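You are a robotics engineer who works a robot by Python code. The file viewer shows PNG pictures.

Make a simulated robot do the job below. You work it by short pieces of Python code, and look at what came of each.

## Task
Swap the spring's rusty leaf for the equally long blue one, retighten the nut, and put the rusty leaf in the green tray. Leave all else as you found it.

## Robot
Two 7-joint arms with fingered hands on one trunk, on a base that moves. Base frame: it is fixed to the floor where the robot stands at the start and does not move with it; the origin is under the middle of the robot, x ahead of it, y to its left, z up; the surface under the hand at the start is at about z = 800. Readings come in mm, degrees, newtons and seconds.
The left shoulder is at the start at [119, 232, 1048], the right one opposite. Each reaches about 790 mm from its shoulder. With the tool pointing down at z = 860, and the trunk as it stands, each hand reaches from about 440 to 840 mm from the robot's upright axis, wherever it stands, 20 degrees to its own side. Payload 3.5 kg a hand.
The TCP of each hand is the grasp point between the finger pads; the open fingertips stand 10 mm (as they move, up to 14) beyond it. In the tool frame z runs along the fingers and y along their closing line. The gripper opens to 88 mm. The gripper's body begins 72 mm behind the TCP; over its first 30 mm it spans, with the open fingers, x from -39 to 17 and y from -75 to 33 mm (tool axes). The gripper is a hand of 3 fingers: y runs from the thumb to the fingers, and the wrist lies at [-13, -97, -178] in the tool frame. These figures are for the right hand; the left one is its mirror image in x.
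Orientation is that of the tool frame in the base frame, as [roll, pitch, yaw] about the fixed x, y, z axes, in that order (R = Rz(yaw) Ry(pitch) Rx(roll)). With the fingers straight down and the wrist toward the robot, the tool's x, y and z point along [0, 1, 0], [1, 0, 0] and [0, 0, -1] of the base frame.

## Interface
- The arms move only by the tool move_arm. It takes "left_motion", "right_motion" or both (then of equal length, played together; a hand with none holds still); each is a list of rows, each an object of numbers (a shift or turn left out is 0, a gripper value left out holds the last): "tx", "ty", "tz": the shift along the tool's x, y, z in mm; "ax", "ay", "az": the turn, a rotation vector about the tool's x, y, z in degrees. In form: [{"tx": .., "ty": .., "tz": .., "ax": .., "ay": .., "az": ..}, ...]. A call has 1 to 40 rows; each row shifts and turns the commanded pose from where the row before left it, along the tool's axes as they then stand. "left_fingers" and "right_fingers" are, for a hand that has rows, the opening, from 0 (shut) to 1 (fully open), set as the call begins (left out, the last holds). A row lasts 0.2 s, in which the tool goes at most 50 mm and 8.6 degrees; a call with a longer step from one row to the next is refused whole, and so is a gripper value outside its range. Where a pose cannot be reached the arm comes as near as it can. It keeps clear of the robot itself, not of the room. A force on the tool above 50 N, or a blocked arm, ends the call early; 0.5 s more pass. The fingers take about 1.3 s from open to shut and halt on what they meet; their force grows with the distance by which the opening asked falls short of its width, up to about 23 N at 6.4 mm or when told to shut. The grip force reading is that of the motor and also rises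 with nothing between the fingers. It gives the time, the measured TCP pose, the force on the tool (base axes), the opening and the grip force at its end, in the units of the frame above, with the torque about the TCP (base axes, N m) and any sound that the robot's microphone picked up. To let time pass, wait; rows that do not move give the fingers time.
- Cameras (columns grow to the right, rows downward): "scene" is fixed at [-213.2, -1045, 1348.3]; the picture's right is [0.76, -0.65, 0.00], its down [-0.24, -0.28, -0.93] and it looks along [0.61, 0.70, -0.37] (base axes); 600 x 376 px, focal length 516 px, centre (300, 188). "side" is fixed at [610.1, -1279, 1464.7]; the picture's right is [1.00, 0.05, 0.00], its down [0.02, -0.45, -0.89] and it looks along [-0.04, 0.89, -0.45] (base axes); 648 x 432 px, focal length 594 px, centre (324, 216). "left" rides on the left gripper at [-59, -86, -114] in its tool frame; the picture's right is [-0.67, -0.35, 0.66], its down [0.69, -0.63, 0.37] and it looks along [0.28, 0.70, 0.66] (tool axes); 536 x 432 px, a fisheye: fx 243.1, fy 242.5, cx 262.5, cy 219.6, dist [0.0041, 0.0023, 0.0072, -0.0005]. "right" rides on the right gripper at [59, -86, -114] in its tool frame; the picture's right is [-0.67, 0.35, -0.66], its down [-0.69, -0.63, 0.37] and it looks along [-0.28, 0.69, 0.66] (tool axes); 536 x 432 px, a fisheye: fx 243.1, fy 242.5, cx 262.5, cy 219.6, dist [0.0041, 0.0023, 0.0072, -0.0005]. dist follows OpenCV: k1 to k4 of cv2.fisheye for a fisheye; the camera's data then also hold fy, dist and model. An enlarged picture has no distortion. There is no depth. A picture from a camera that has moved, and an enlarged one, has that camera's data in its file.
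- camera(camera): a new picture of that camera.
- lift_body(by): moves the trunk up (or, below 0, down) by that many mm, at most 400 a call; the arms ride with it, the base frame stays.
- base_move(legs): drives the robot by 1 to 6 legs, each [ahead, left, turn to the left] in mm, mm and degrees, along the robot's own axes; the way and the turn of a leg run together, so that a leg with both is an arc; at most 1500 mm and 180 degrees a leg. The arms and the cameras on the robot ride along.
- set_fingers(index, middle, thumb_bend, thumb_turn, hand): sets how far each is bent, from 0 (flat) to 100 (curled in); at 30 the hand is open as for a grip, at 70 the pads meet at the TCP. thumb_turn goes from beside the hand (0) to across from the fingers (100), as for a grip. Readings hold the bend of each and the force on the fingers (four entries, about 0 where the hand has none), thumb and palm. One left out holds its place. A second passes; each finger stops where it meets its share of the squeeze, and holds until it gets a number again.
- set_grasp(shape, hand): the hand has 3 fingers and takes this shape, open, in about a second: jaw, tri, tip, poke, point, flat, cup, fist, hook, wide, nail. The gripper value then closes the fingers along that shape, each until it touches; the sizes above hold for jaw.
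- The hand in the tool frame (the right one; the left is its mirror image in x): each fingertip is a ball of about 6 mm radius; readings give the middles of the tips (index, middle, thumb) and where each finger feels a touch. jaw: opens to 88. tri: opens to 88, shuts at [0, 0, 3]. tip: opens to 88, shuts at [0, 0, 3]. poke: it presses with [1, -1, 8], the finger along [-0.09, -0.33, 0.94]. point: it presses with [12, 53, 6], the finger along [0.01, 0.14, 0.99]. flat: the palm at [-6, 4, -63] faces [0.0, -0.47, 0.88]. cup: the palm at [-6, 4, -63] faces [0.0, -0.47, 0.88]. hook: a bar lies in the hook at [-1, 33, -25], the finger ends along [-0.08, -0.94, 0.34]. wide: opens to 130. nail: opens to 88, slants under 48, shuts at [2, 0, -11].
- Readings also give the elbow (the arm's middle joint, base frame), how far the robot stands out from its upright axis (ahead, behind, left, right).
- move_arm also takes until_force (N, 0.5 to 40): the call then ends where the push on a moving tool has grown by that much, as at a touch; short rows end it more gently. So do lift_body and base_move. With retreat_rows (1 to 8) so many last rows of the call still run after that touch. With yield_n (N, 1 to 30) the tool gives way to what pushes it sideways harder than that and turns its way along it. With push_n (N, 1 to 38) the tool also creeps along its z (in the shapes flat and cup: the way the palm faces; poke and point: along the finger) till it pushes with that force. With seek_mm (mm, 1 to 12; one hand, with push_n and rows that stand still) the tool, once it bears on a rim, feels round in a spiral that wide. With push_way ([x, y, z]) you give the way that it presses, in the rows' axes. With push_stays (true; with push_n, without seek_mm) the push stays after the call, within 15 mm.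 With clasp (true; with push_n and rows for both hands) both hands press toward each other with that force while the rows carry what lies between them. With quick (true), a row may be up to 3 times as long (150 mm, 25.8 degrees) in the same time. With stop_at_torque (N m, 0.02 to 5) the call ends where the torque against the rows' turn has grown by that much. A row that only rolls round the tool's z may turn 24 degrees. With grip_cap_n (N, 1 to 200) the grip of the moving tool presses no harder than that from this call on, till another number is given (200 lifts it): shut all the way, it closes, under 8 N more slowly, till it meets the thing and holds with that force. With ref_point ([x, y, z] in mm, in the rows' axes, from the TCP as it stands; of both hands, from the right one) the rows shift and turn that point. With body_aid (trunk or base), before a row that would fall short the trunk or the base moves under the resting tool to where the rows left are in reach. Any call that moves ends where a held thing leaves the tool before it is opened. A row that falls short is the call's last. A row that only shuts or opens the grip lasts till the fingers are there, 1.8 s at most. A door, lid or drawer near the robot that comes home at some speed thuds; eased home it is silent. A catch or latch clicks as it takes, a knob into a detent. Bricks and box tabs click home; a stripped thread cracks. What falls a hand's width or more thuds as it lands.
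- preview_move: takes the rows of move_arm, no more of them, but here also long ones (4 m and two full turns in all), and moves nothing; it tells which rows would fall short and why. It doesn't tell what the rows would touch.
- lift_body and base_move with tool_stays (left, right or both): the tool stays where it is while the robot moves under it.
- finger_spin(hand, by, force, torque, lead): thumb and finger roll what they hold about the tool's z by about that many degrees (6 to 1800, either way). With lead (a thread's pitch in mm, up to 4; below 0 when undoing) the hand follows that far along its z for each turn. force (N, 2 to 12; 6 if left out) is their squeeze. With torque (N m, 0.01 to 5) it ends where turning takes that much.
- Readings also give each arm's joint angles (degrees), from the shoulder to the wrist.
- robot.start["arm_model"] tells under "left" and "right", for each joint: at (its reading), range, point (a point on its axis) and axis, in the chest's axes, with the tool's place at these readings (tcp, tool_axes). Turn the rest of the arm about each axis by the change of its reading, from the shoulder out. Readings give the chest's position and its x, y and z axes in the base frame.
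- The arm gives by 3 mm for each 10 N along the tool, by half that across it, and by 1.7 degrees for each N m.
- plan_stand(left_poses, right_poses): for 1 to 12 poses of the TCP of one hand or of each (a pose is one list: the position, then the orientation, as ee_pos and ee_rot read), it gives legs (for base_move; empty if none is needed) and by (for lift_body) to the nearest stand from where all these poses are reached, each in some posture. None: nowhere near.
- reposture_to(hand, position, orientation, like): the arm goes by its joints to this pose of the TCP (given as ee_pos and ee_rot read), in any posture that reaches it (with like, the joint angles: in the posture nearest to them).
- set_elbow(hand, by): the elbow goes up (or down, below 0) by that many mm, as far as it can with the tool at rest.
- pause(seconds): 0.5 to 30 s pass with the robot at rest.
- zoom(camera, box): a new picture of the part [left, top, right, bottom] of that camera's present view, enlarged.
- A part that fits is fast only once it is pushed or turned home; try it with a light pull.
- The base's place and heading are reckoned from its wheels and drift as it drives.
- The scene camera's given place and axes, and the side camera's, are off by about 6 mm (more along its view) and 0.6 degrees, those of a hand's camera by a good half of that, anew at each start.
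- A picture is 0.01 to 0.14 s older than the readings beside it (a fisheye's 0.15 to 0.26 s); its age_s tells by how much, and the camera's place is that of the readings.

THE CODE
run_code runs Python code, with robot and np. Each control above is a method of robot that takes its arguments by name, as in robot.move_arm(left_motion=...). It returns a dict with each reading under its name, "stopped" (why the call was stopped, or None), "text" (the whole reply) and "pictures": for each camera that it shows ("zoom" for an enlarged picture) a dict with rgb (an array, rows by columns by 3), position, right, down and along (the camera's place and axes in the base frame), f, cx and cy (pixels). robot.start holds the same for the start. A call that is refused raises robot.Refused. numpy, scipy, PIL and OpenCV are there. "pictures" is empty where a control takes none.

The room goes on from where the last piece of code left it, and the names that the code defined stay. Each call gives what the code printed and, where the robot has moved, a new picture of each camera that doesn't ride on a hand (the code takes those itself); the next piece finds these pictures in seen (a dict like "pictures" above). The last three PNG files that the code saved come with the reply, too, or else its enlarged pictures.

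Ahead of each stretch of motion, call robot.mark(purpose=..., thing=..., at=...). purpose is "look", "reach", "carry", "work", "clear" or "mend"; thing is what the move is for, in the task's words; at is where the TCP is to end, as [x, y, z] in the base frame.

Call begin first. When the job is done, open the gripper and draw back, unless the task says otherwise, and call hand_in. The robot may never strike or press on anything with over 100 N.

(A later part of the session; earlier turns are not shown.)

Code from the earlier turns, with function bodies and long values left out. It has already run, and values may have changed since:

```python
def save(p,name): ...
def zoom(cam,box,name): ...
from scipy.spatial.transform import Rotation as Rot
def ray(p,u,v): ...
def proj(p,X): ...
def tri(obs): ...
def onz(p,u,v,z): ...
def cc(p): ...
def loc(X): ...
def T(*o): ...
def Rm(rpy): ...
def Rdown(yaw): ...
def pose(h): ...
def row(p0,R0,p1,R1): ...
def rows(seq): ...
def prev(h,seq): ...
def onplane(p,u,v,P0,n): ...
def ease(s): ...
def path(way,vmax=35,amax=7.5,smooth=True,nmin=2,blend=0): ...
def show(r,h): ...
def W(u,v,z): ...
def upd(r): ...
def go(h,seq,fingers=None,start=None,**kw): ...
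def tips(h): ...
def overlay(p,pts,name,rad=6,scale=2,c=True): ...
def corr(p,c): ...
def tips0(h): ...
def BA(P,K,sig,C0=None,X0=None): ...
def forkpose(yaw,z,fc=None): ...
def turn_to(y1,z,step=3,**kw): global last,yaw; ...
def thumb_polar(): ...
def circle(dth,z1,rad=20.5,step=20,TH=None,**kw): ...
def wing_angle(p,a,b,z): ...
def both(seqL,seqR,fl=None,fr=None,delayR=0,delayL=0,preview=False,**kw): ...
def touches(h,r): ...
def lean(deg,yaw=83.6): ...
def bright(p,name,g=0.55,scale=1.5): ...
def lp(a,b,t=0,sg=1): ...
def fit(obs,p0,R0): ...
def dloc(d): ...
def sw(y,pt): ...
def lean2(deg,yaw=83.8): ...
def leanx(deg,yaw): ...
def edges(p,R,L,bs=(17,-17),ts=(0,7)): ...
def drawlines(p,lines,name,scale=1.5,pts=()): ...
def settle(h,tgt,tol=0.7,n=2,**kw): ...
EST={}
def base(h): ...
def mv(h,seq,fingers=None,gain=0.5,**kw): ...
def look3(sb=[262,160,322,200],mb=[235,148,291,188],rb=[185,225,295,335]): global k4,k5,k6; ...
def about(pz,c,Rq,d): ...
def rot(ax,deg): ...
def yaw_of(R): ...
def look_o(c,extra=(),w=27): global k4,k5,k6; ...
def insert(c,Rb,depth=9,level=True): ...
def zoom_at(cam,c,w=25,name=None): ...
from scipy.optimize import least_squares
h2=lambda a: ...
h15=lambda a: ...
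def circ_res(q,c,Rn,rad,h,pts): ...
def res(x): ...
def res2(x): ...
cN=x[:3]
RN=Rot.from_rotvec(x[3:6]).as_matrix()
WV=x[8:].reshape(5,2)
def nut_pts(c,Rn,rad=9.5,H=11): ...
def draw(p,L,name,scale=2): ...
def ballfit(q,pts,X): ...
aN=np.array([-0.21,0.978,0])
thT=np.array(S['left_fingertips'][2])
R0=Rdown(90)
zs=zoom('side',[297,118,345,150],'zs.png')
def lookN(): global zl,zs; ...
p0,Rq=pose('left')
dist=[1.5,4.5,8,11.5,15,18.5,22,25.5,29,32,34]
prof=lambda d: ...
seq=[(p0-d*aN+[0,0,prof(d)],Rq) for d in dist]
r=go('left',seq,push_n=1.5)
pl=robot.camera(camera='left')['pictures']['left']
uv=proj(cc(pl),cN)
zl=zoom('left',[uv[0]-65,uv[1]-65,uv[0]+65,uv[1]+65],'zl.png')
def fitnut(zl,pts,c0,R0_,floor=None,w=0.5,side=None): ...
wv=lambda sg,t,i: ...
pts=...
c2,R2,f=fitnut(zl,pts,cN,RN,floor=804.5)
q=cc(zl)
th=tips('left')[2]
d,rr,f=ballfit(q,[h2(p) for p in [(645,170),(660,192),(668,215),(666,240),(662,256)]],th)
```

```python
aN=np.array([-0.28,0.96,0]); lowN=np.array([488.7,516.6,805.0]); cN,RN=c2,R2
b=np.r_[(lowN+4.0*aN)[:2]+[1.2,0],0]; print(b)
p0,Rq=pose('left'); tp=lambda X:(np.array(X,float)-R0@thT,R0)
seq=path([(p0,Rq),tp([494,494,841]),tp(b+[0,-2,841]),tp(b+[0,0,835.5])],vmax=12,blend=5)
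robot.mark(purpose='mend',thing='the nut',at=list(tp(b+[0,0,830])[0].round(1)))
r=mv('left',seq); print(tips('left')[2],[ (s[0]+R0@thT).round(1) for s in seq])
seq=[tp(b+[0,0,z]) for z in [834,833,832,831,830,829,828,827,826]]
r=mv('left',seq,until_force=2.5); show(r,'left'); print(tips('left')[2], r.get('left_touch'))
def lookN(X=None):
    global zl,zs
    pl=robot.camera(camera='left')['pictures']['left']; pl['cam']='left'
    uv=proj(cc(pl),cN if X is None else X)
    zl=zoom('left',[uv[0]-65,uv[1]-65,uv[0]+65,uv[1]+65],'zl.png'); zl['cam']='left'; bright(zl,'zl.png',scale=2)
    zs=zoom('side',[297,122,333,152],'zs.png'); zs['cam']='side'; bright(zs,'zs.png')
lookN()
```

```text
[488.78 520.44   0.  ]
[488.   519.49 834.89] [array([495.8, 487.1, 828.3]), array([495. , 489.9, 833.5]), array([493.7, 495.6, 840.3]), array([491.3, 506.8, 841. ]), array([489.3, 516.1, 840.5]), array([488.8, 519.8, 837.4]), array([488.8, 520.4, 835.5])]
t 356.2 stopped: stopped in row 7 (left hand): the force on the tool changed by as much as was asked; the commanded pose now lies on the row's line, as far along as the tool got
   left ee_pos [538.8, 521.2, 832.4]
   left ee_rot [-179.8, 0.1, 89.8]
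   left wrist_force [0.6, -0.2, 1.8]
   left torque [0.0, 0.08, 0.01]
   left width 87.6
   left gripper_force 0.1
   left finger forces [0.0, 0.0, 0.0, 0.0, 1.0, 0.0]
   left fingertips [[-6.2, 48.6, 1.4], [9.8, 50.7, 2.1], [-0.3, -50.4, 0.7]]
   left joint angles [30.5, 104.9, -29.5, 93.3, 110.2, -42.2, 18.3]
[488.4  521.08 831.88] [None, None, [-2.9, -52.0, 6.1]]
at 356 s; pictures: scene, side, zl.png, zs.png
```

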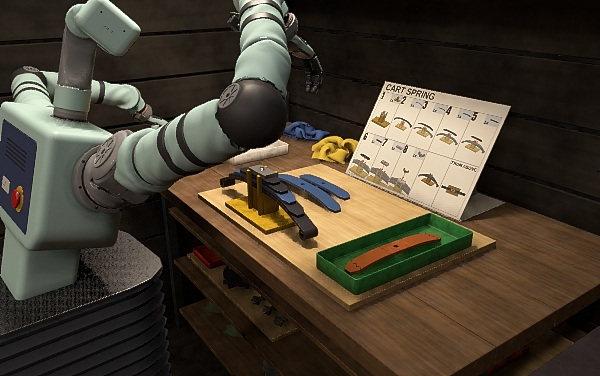

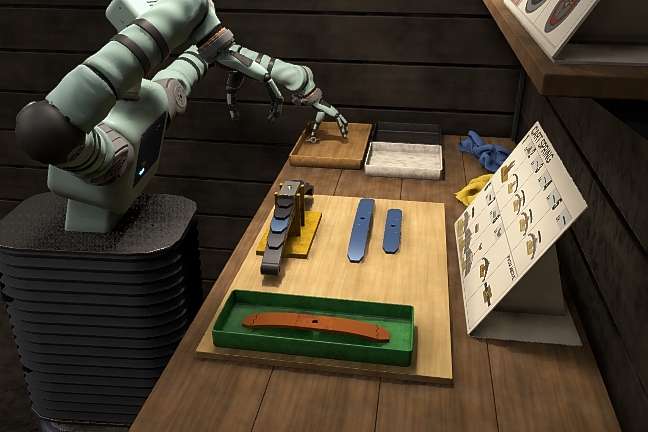

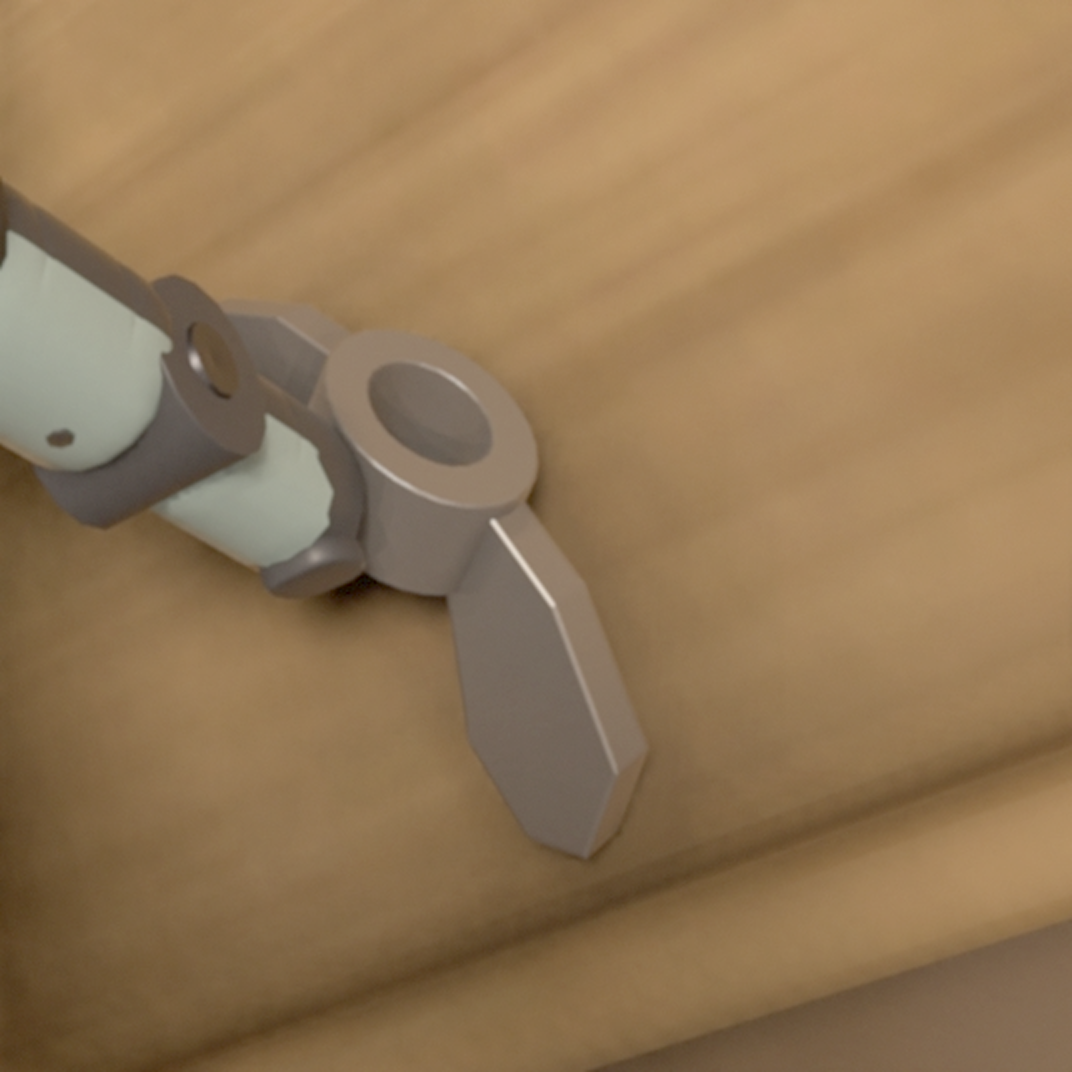

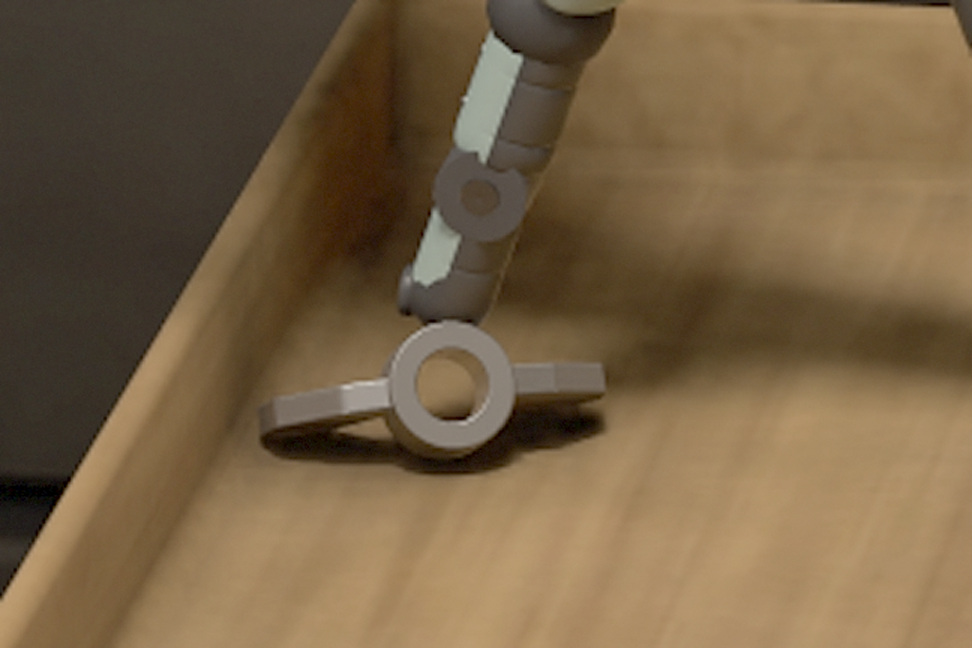

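```python
p0,Rq=pose('left'); pS=p0.copy()
dist=[0,0.8,2.5,4.5,6.5,8.5,10,11]
seq=[(p0-d*aN+[0,0,-0.7-0.1*d],Rq) for d in dist]
r=go('left',seq,push_n=3); EST['left']=pose('left'); show(r,'left'); print(tips('left')[2], r.get('left_touch'), r.get('heard'))
lookN()
```

```text
t 358.3 stopped: None
   left ee_pos [541.0, 512.0, 831.0]
   left ee_rot [-179.6, 0.1, 89.7]
   left wrist_force [-0.1, 0.1, 4.1]
   left torque [0.01, 0.16, -0.04]
   left width 82.6
   left gripper_force 0.0
   left finger forces [0.0, 0.0, 0.1, 0.0, 3.1, 0.0]
   left fingertips [[-6.2, 48.6, 1.4], [9.8, 50.7, 2.1], [1.8, -50.1, 0.1]]
   left joint angles [32.0, 103.6, -29.6, 94.5, 107.0, -43.9, 22.2]
[490.91 514.06 831.25] [None, None, [1.3, -51.3, 6.1]] None
at 358 s; pictures: scene, side, zl.png, zs.png
```

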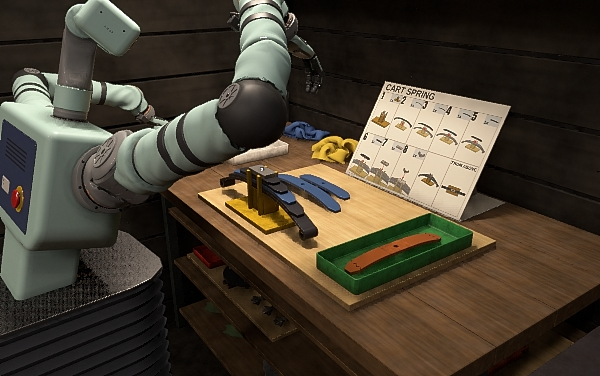

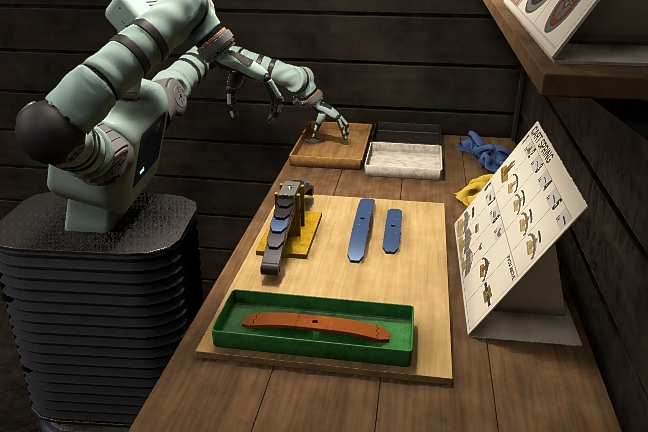

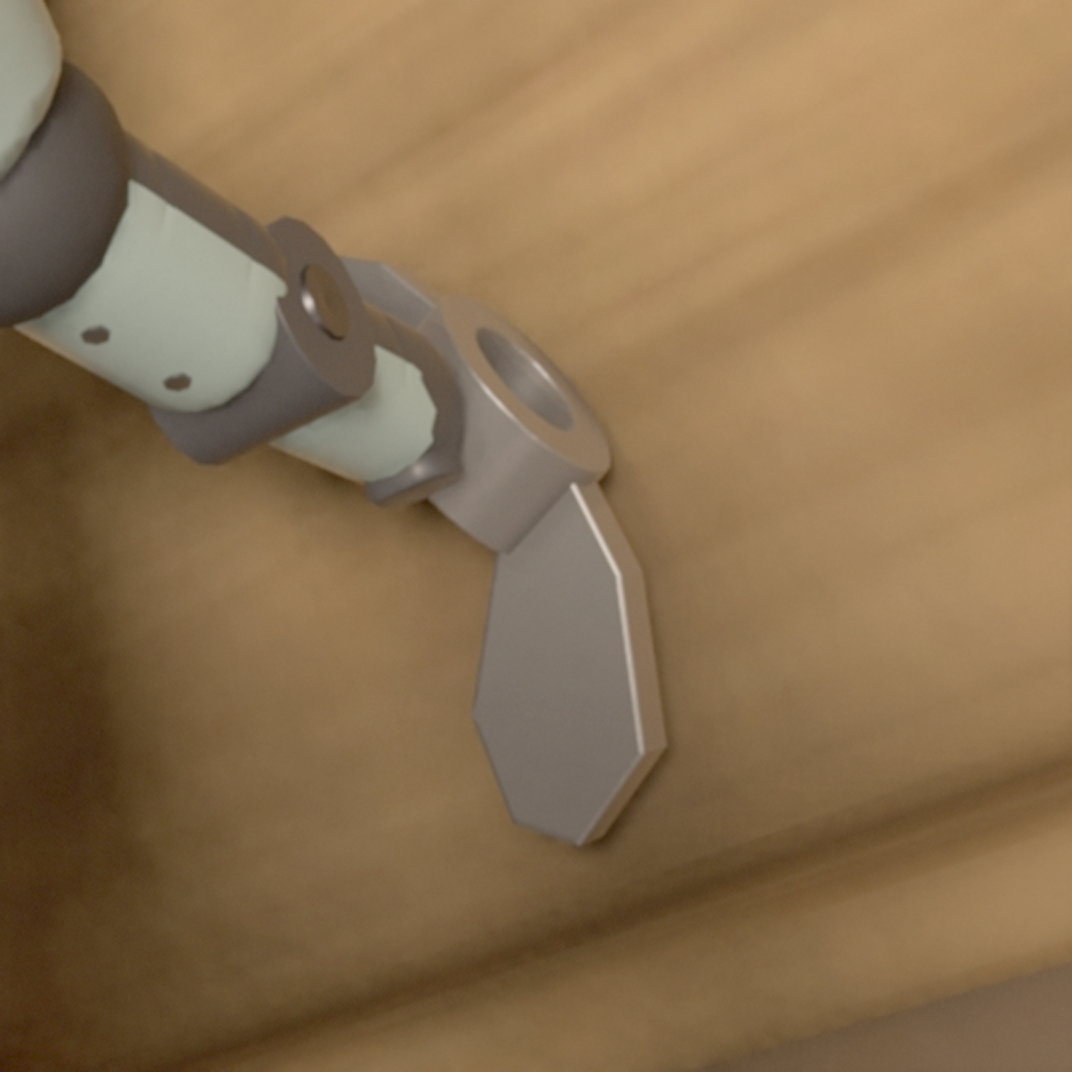

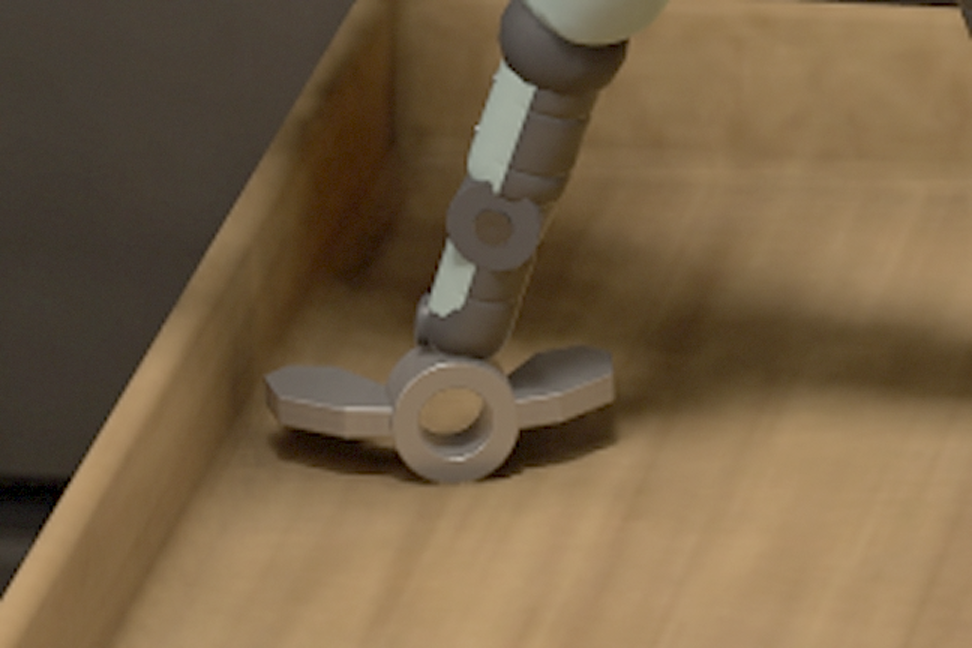

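```python
p0,Rq=pose('left'); dN=np.array([0.16,-0.987,0])
dist=[1,3,5,7,9,11,12.5,13]
seq=[(p0+d*dN+[0,0,0.02*d],Rq) for d in dist]
r=go('left',seq,push_n=3); EST['left']=pose('left'); show(r,'left'); print(tips('left')[2], r.get('left_touch'), r.get('heard'))
lookN(cN+[2,-8,0])
```

```text
t 360.5 stopped: None
   left ee_pos [543.0, 498.3, 832.7]
   left ee_rot [-180.0, 0.1, 89.8]
   left wrist_force [0.3, 0.5, -0.1]
   left torque [0.0, 0.01, -0.01]
   left width 82.8
   left gripper_force 0.0
   left finger forces [0.0, 0.0, 0.1, 0.1, 0.1, 0.0]
   left fingertips [[-6.2, 48.6, 1.4], [9.8, 50.7, 2.1], [0.0, -49.9, 1.4]]
   left joint angles [32.8, 103.5, -29.6, 96.9, 103.8, -44.2, 26.6]
[493.1  498.47 831.3 ] None None
at 360 s; pictures: scene, side, zl.png, zs.png
```

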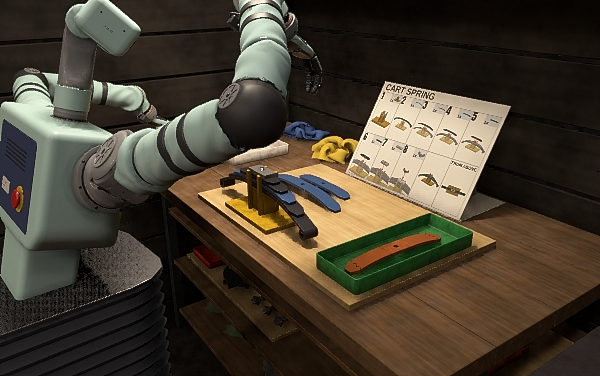

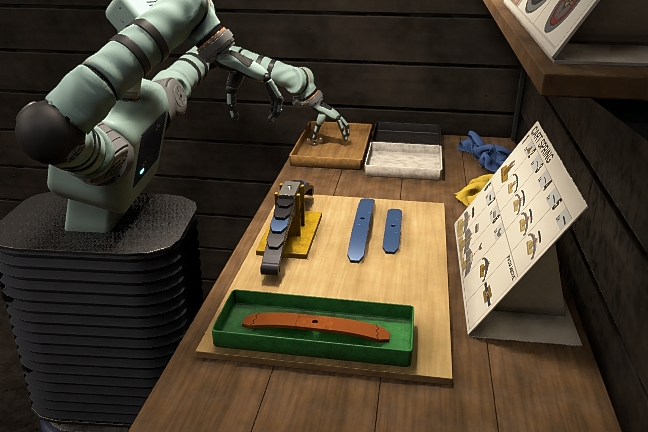

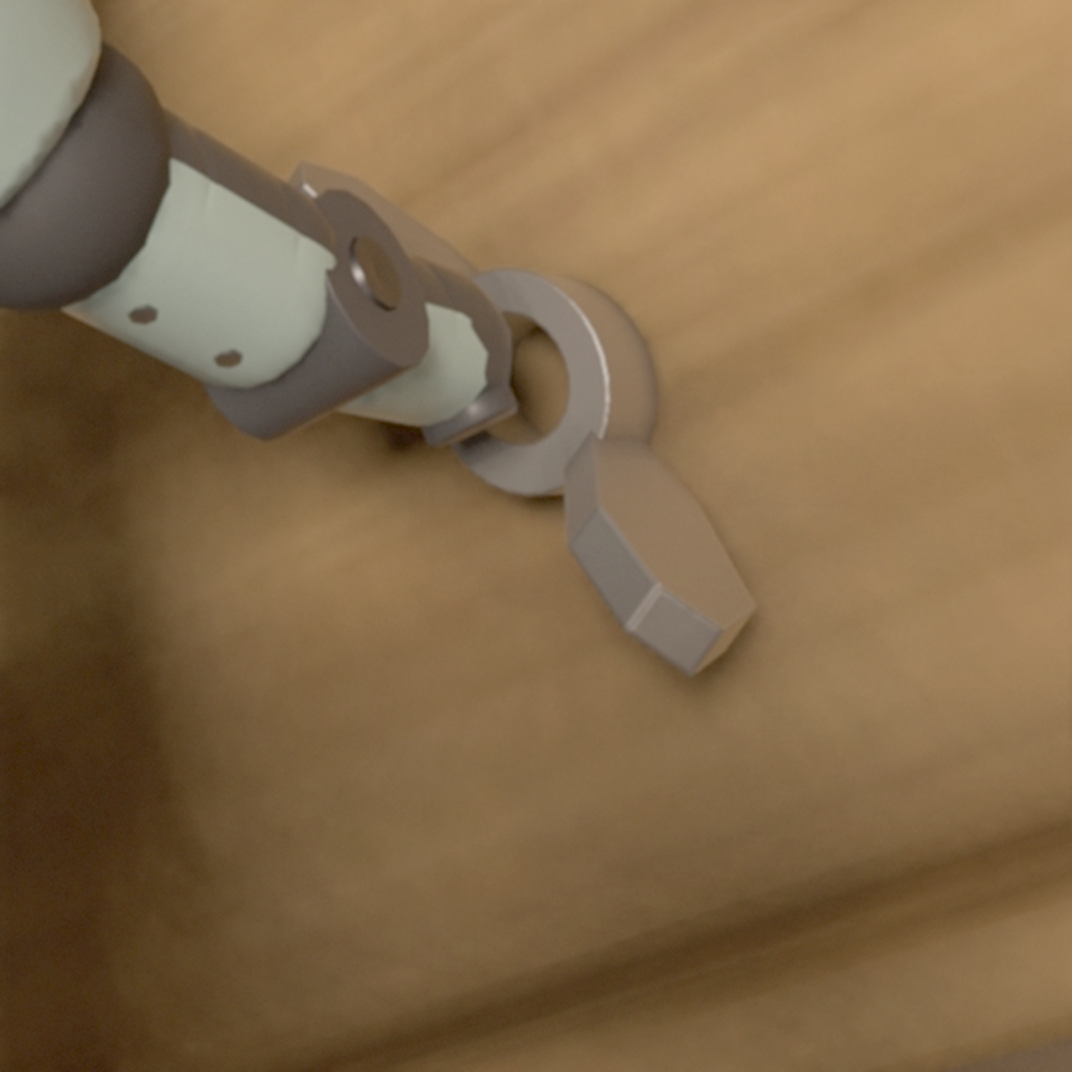

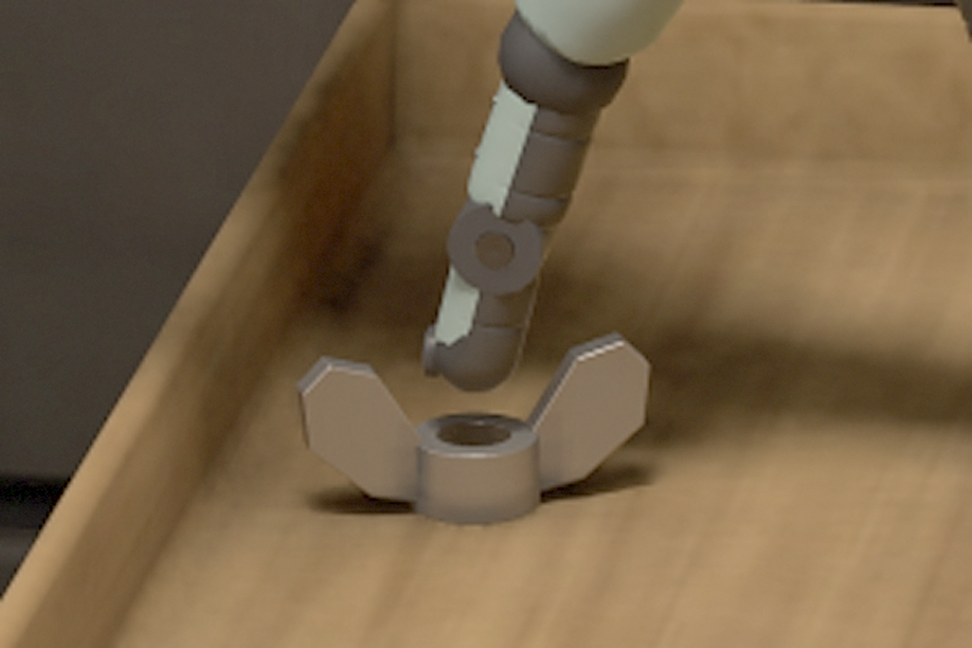

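```python
pts=[((0,0,11),(513,378)),(wv(-1,-2.5,4),(597,510)),(wv(-1,-2.5,3),(660,583)),(wv(-1,-2.5,2),(724,628)),(wv(-1,-2.5,1),(756,604)),
     (wv(-1,2.5,4),(570,543)),(wv(-1,2.5,3),(626,628)),(wv(-1,2.5,2),(692,675))]
q=cc(zl); qs=cc(zs)
def f(x):
    c=x[:3]; Rn=rot([0,0,1],x[3]); o=[]
    for X,p in pts: o+=list(proj(q,c+Rn@np.array(X,float))-h2(p))
    o.append(2*(c[2]-804.6))
    return np.array(o)
s=least_squares(f,[493,498,805,15],loss='soft_l1'); cN=s.x[:3]; yawN=s.x[3]; RN=rot([0,0,1],yawN); print(s.x.round(1),s.fun.round(1))
draw(zl,nut_pts(cN,RN),'a.png'); draw(zs,nut_pts(cN,RN),'b.png',1.5)
robot.mark(purpose='mend',thing='the nut',at=list((cN+RN@[18.3,0,17]).round(1)))
r=upd(robot.set_grasp(shape='tip',hand='left')); show(r,'left'); print(tips('left'))
```

```text
[493.1 499.2 804.4  16.1] [ 0.3  0.   2.9 -3.8  0.3 -0.9  0.5 -1.6  1.   0.1 -1.4  4.1 -1.7  2.3 -2.6  0.6 -0.4]
t 361.4 stopped: None
   left ee_pos [543.1, 498.5, 832.6]
   left ee_rot [-180.0, 0.1, 89.9]
   left wrist_force [0.5, 0.2, -0.1]
   left torque [0.0, 0.01, 0.02]
   left width 83.4
   left gripper_force 0.2
   left finger forces [0.0, 0.1, 0.0, 0.0, 0.0, 0.0]
   left fingertips [[-1.3, 48.9, 2.2], [8.5, -3.6, -36.4], [0.0, -49.9, 1.4]]
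   left joint angles [32.8, 103.5, -29.6, 96.9, 103.8, -44.2, 26.6]
[array([592.  , 497.11, 830.4 ]), array([539.51, 507.07, 868.99]), array([493.2 , 498.58, 831.2 ])]
at 361 s; pictures: scene, side, a.png, b.png
```

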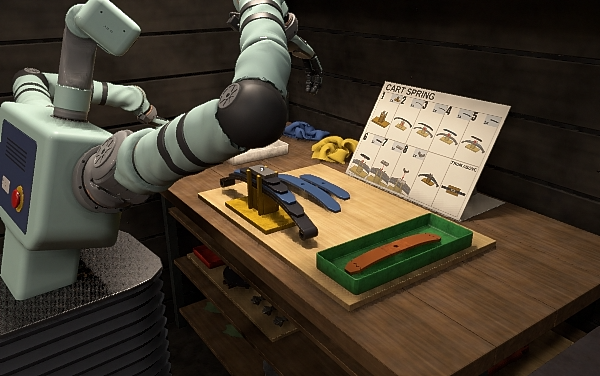

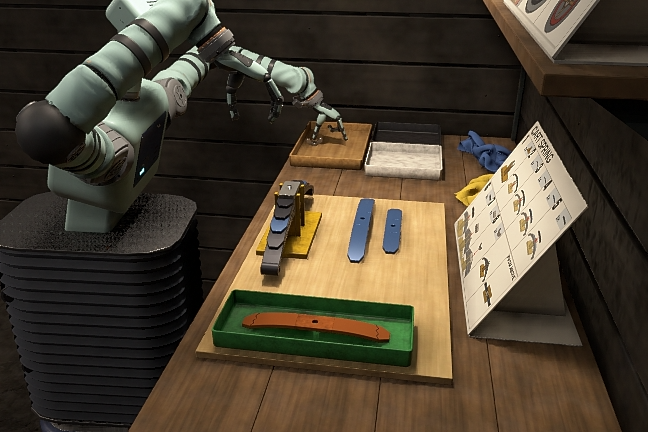

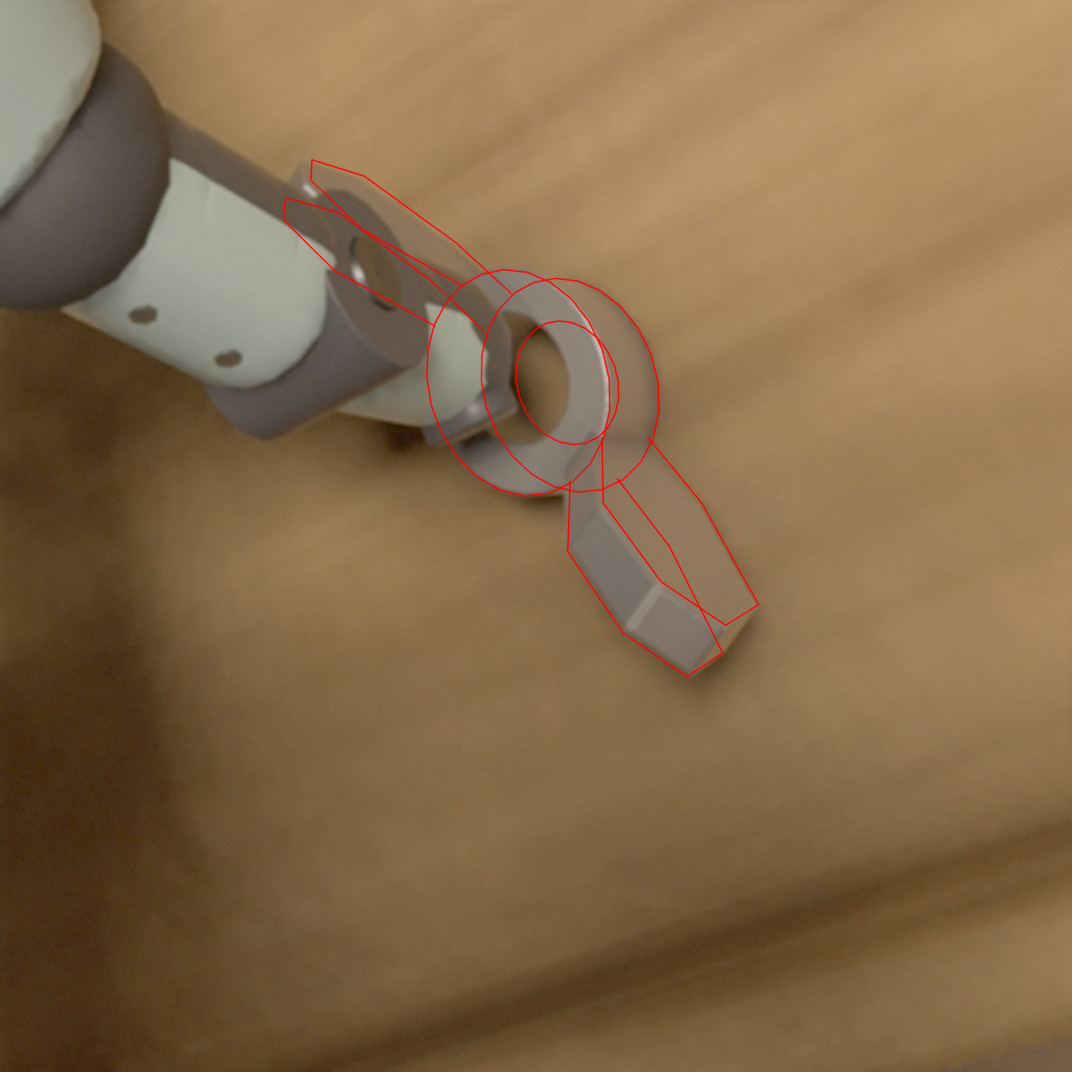

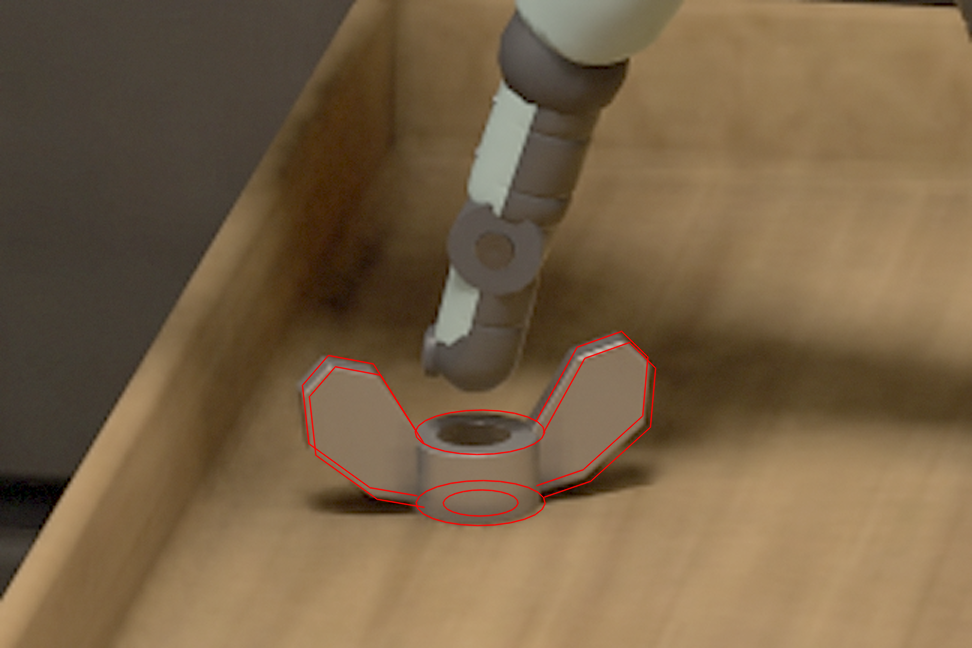

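```python
nH=np.array([492.6,498.7,805.8]); RG=Rdown(16); G=nH+RN@[18.3,0,17.0]
p0,Rq=pose('left')
seq=path([(p0,Rq),(p0+[0,0,20],Rq),(G+[8,0,36],Rdown(40)),(G+[0,0,26],RG)],vmax=20,amax=8,blend=6)
print(len(seq),prev('left',seq+[(G,RG)])['text'][:60])
print([round((s[0]+s[1]@thT)[2]) for s in seq])
robot.mark(purpose='mend',thing='the nut',at=list(G.round(1)))
r=mv('left',seq)
r=mv('left',path([base('left'),(G+[0,0,9],RG)],vmax=8,nmin=5),fingers=0.24); show(r,'left'); print(tips('left'),G)
lookN(cN+[0,0,14]); draw(zl,nut_pts(cN,RN),'a.png')
```

```text
14 every row is in reach
left fingertips at the last pose, as n
[835, 844, 852, 853, 854, 855, 856, 857, 858, 856, 853, 850, 849, 848]
t 365.9 stopped: None
   left ee_pos [510.2, 504.6, 832.0]
   left ee_rot [-179.6, 0.1, 16.2]
   left wrist_force [0.3, 0.1, 0.0]
   left torque [0.02, 0.01, 0.0]
   left width 26.2
   left gripper_force 2.1
   left finger forces [0.1, 0.1, 0.0, 0.1, 0.0, 0.0]
   left fingertips [[-1.2, 18.1, 3.5], [8.1, -2.4, -38.5], [-0.3, -18.9, 2.5]]
   left joint angles [44.1, 84.8, -22.1, 65.3, 155.0, -105.8, -50.5]
[array([514.08, 486.91, 828.38]), array([517.45, 508.93, 870.5 ]), array([504.63, 522.68, 829.63])] [510.18 503.77 822.8 ]
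at 366 s; pictures: scene, side, zl.png, zs.png, a.png
```

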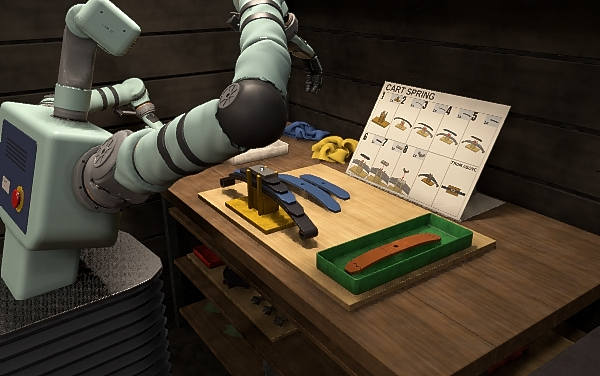

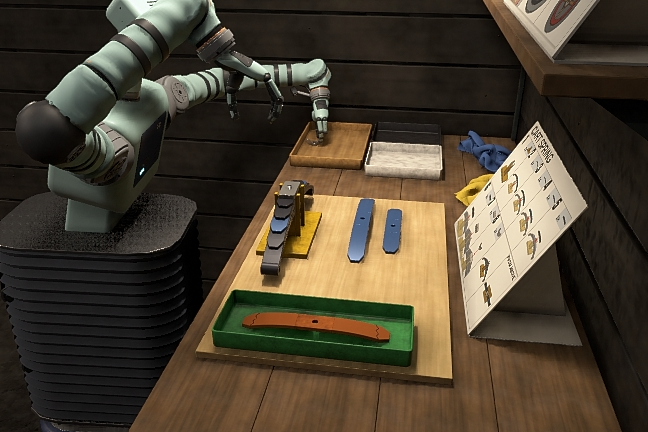

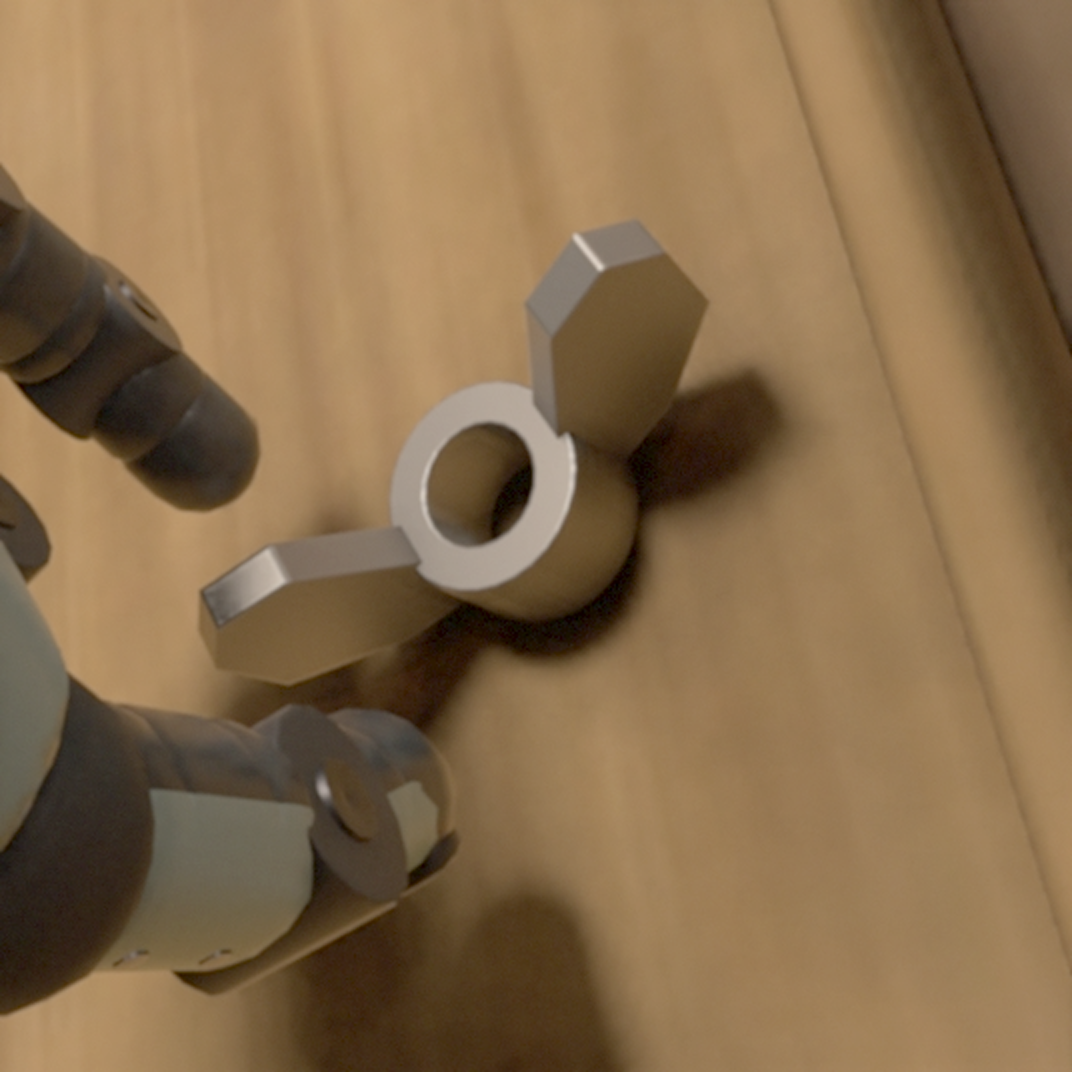

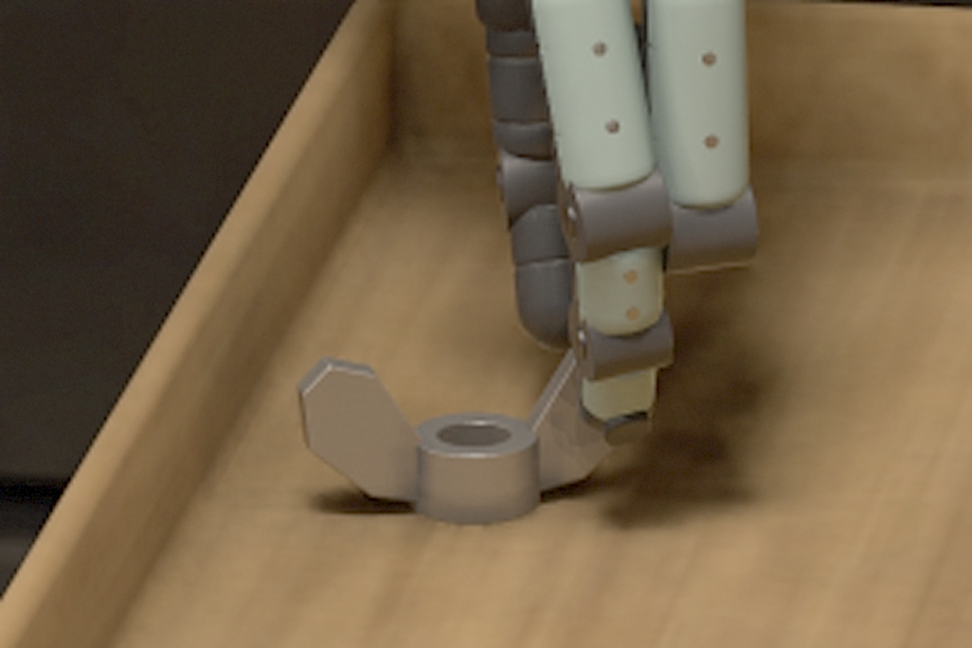

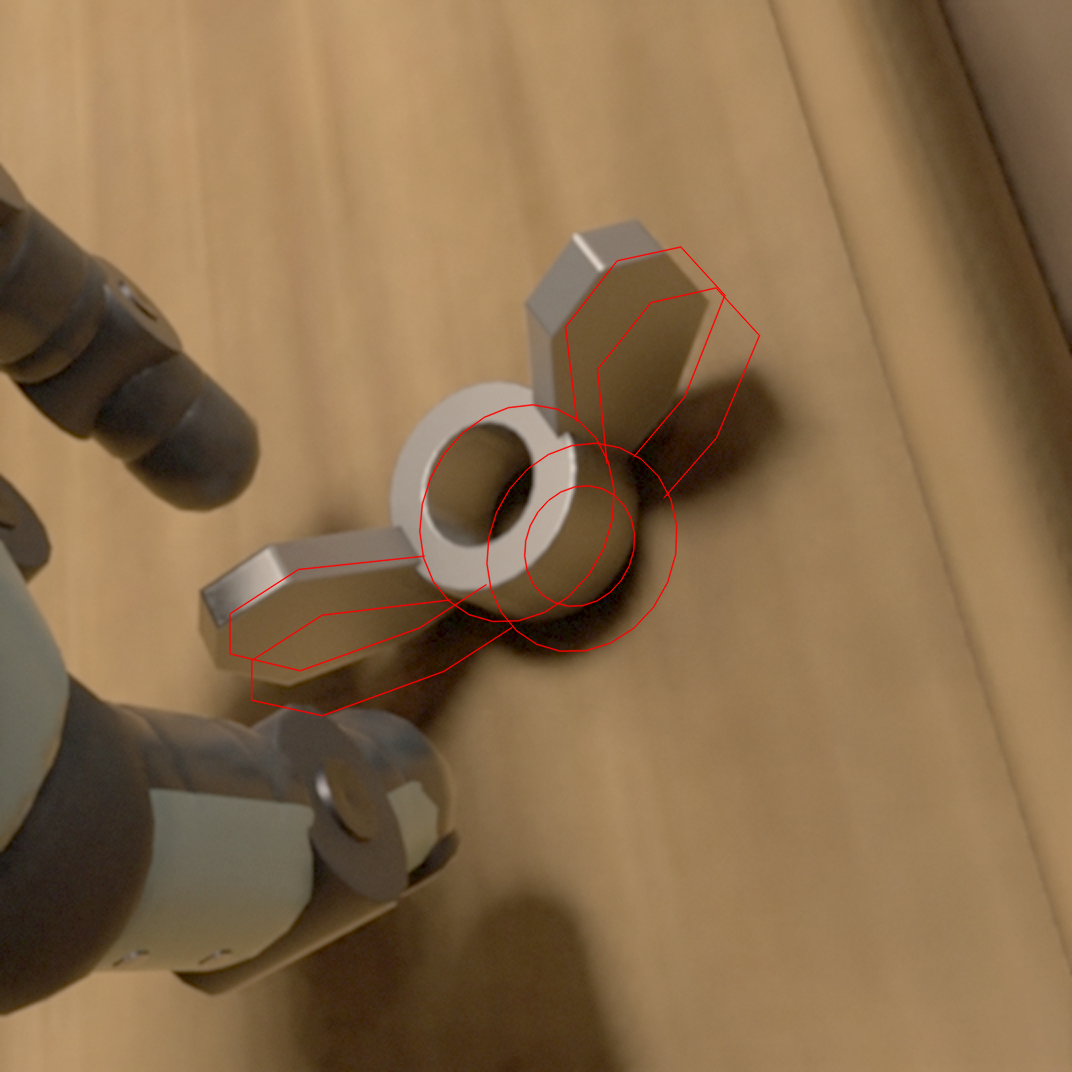

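```python
t_=2.15
ptsG=[((0,0,11),(480,485)),(wv(-1,t_,4),(552,336)),(wv(-1,t_,3),(604,269)),(wv(-1,t_,2),(664,251)),(wv(-1,t_,1),(709,302)),(wv(-1,-t_,4),(526,304)),(wv(-1,-t_,3),(576,235)),(wv(-1,-t_,2),(638,219)),
 (wv(1,t_,4),(288,583)),(wv(1,t_,3),(219,627)),(wv(1,t_,2),(216,668)),(wv(1,t_,1),(290,686)),(wv(1,-t_,4),(271,545)),(wv(1,-t_,3),(200,590))]
q=cc(zl)
for fl in(None,804.4,806):
    def f(x):
        c=x[:3]; Rn=rot([0,0,1],x[3]); o=[]
        for X,p in ptsG: o+=list(proj(q,c+Rn@np.array(X,float))-h2(p))
        if fl: o.append(20*(c[2]-fl))
        return np.array(o)
    s=least_squares(f,[493,498,805,15]); print(fl,s.x.round(1),np.sqrt(np.mean(s.fun**2)).round(2))
ti=tips('left')
for X,P in((ti[0],[(150,490),(175,507),(205,511),(235,498),(255,472),(259,445),(250,416)]),(ti[2],[(385,711),(415,724),(440,750),(453,785),(455,815)])):
    d,rr,f=ballfit(q,[h2(p) for p in P],X); mm=d/rr*6; print(d.round(1),rr,f.round(1),'offset mm',(mm[0]*q['right']+mm[1]*q['down']).round(1))
print(q['along'].round(2))
qs=cc(zs); print([((proj(qs,X)+.5)*1.5-.5).round() for X in (ti[0],ti[2])])
```

```text
None [495.3 495.7 805.1  17. ] 0.88
804.4 [495.7 495.3 804.4  17.1] 0.99
806 [494.9 496.2 806.   17. ] 1.07
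[-6.9 -0.9] 33.44776682125244 [-1.9 -0.7  0.5  0.6  0.4 -0.6 -1.8] offset mm [ 0.8 -0.3  0.9]
[ 5.4 -1.8] 40.01063210455513 [ 1.2 -0.2 -1.  -0.7  1.6] offset mm [-0.7 -0.1 -0.4]
[ 0.46 -0.59 -0.66]
[array([617., 378.]), array([566., 287.])]
at 366 s; pictures: none, as the robot has not moved
```

```python
RG=Rdown(17); G=np.array([513.4,501.1,822.2])
r=mv('left',path([base('left'),(G,RG)],vmax=6,nmin=3)); print(pose('left')[0])
r=upd(robot.move_arm(left_motion=[{}],left_fingers=0.0,grip_cap_n=12)); show(r,'left'); print(r.get('left_touch'))
cN=np.array([495.2,495.8,805.2]); RN=rot([0,0,1],17)
lookN(cN+[0,0,14]); draw(zl,nut_pts(cN,RN),'a.png')
```

```text
[513.1 501.  821.6]
t 368.8 stopped: None
   left ee_pos [513.1, 501.1, 821.5]
   left ee_rot [179.8, 0.0, 16.9]
   left wrist_force [0.7, -0.6, -0.1]
   left torque [-0.03, -0.01, 0.02]
   left width 0.0
   left gripper_force 11.9
   left finger forces [11.4, 0.0, 0.0, 0.1, 11.4, 0.0]
   left fingertips [[-4.5, 0.0, 1.6], [7.6, -2.6, -45.0], [6.5, -2.0, 0.4]]
   left joint angles [43.4, 83.6, -21.8, 65.3, 153.7, -104.0, -51.3]
[[-2.2, 0.4, 2.3], None, [2.0, -1.2, -1.0]]
at 369 s; pictures: scene, side, zl.png, zs.png, a.png
```

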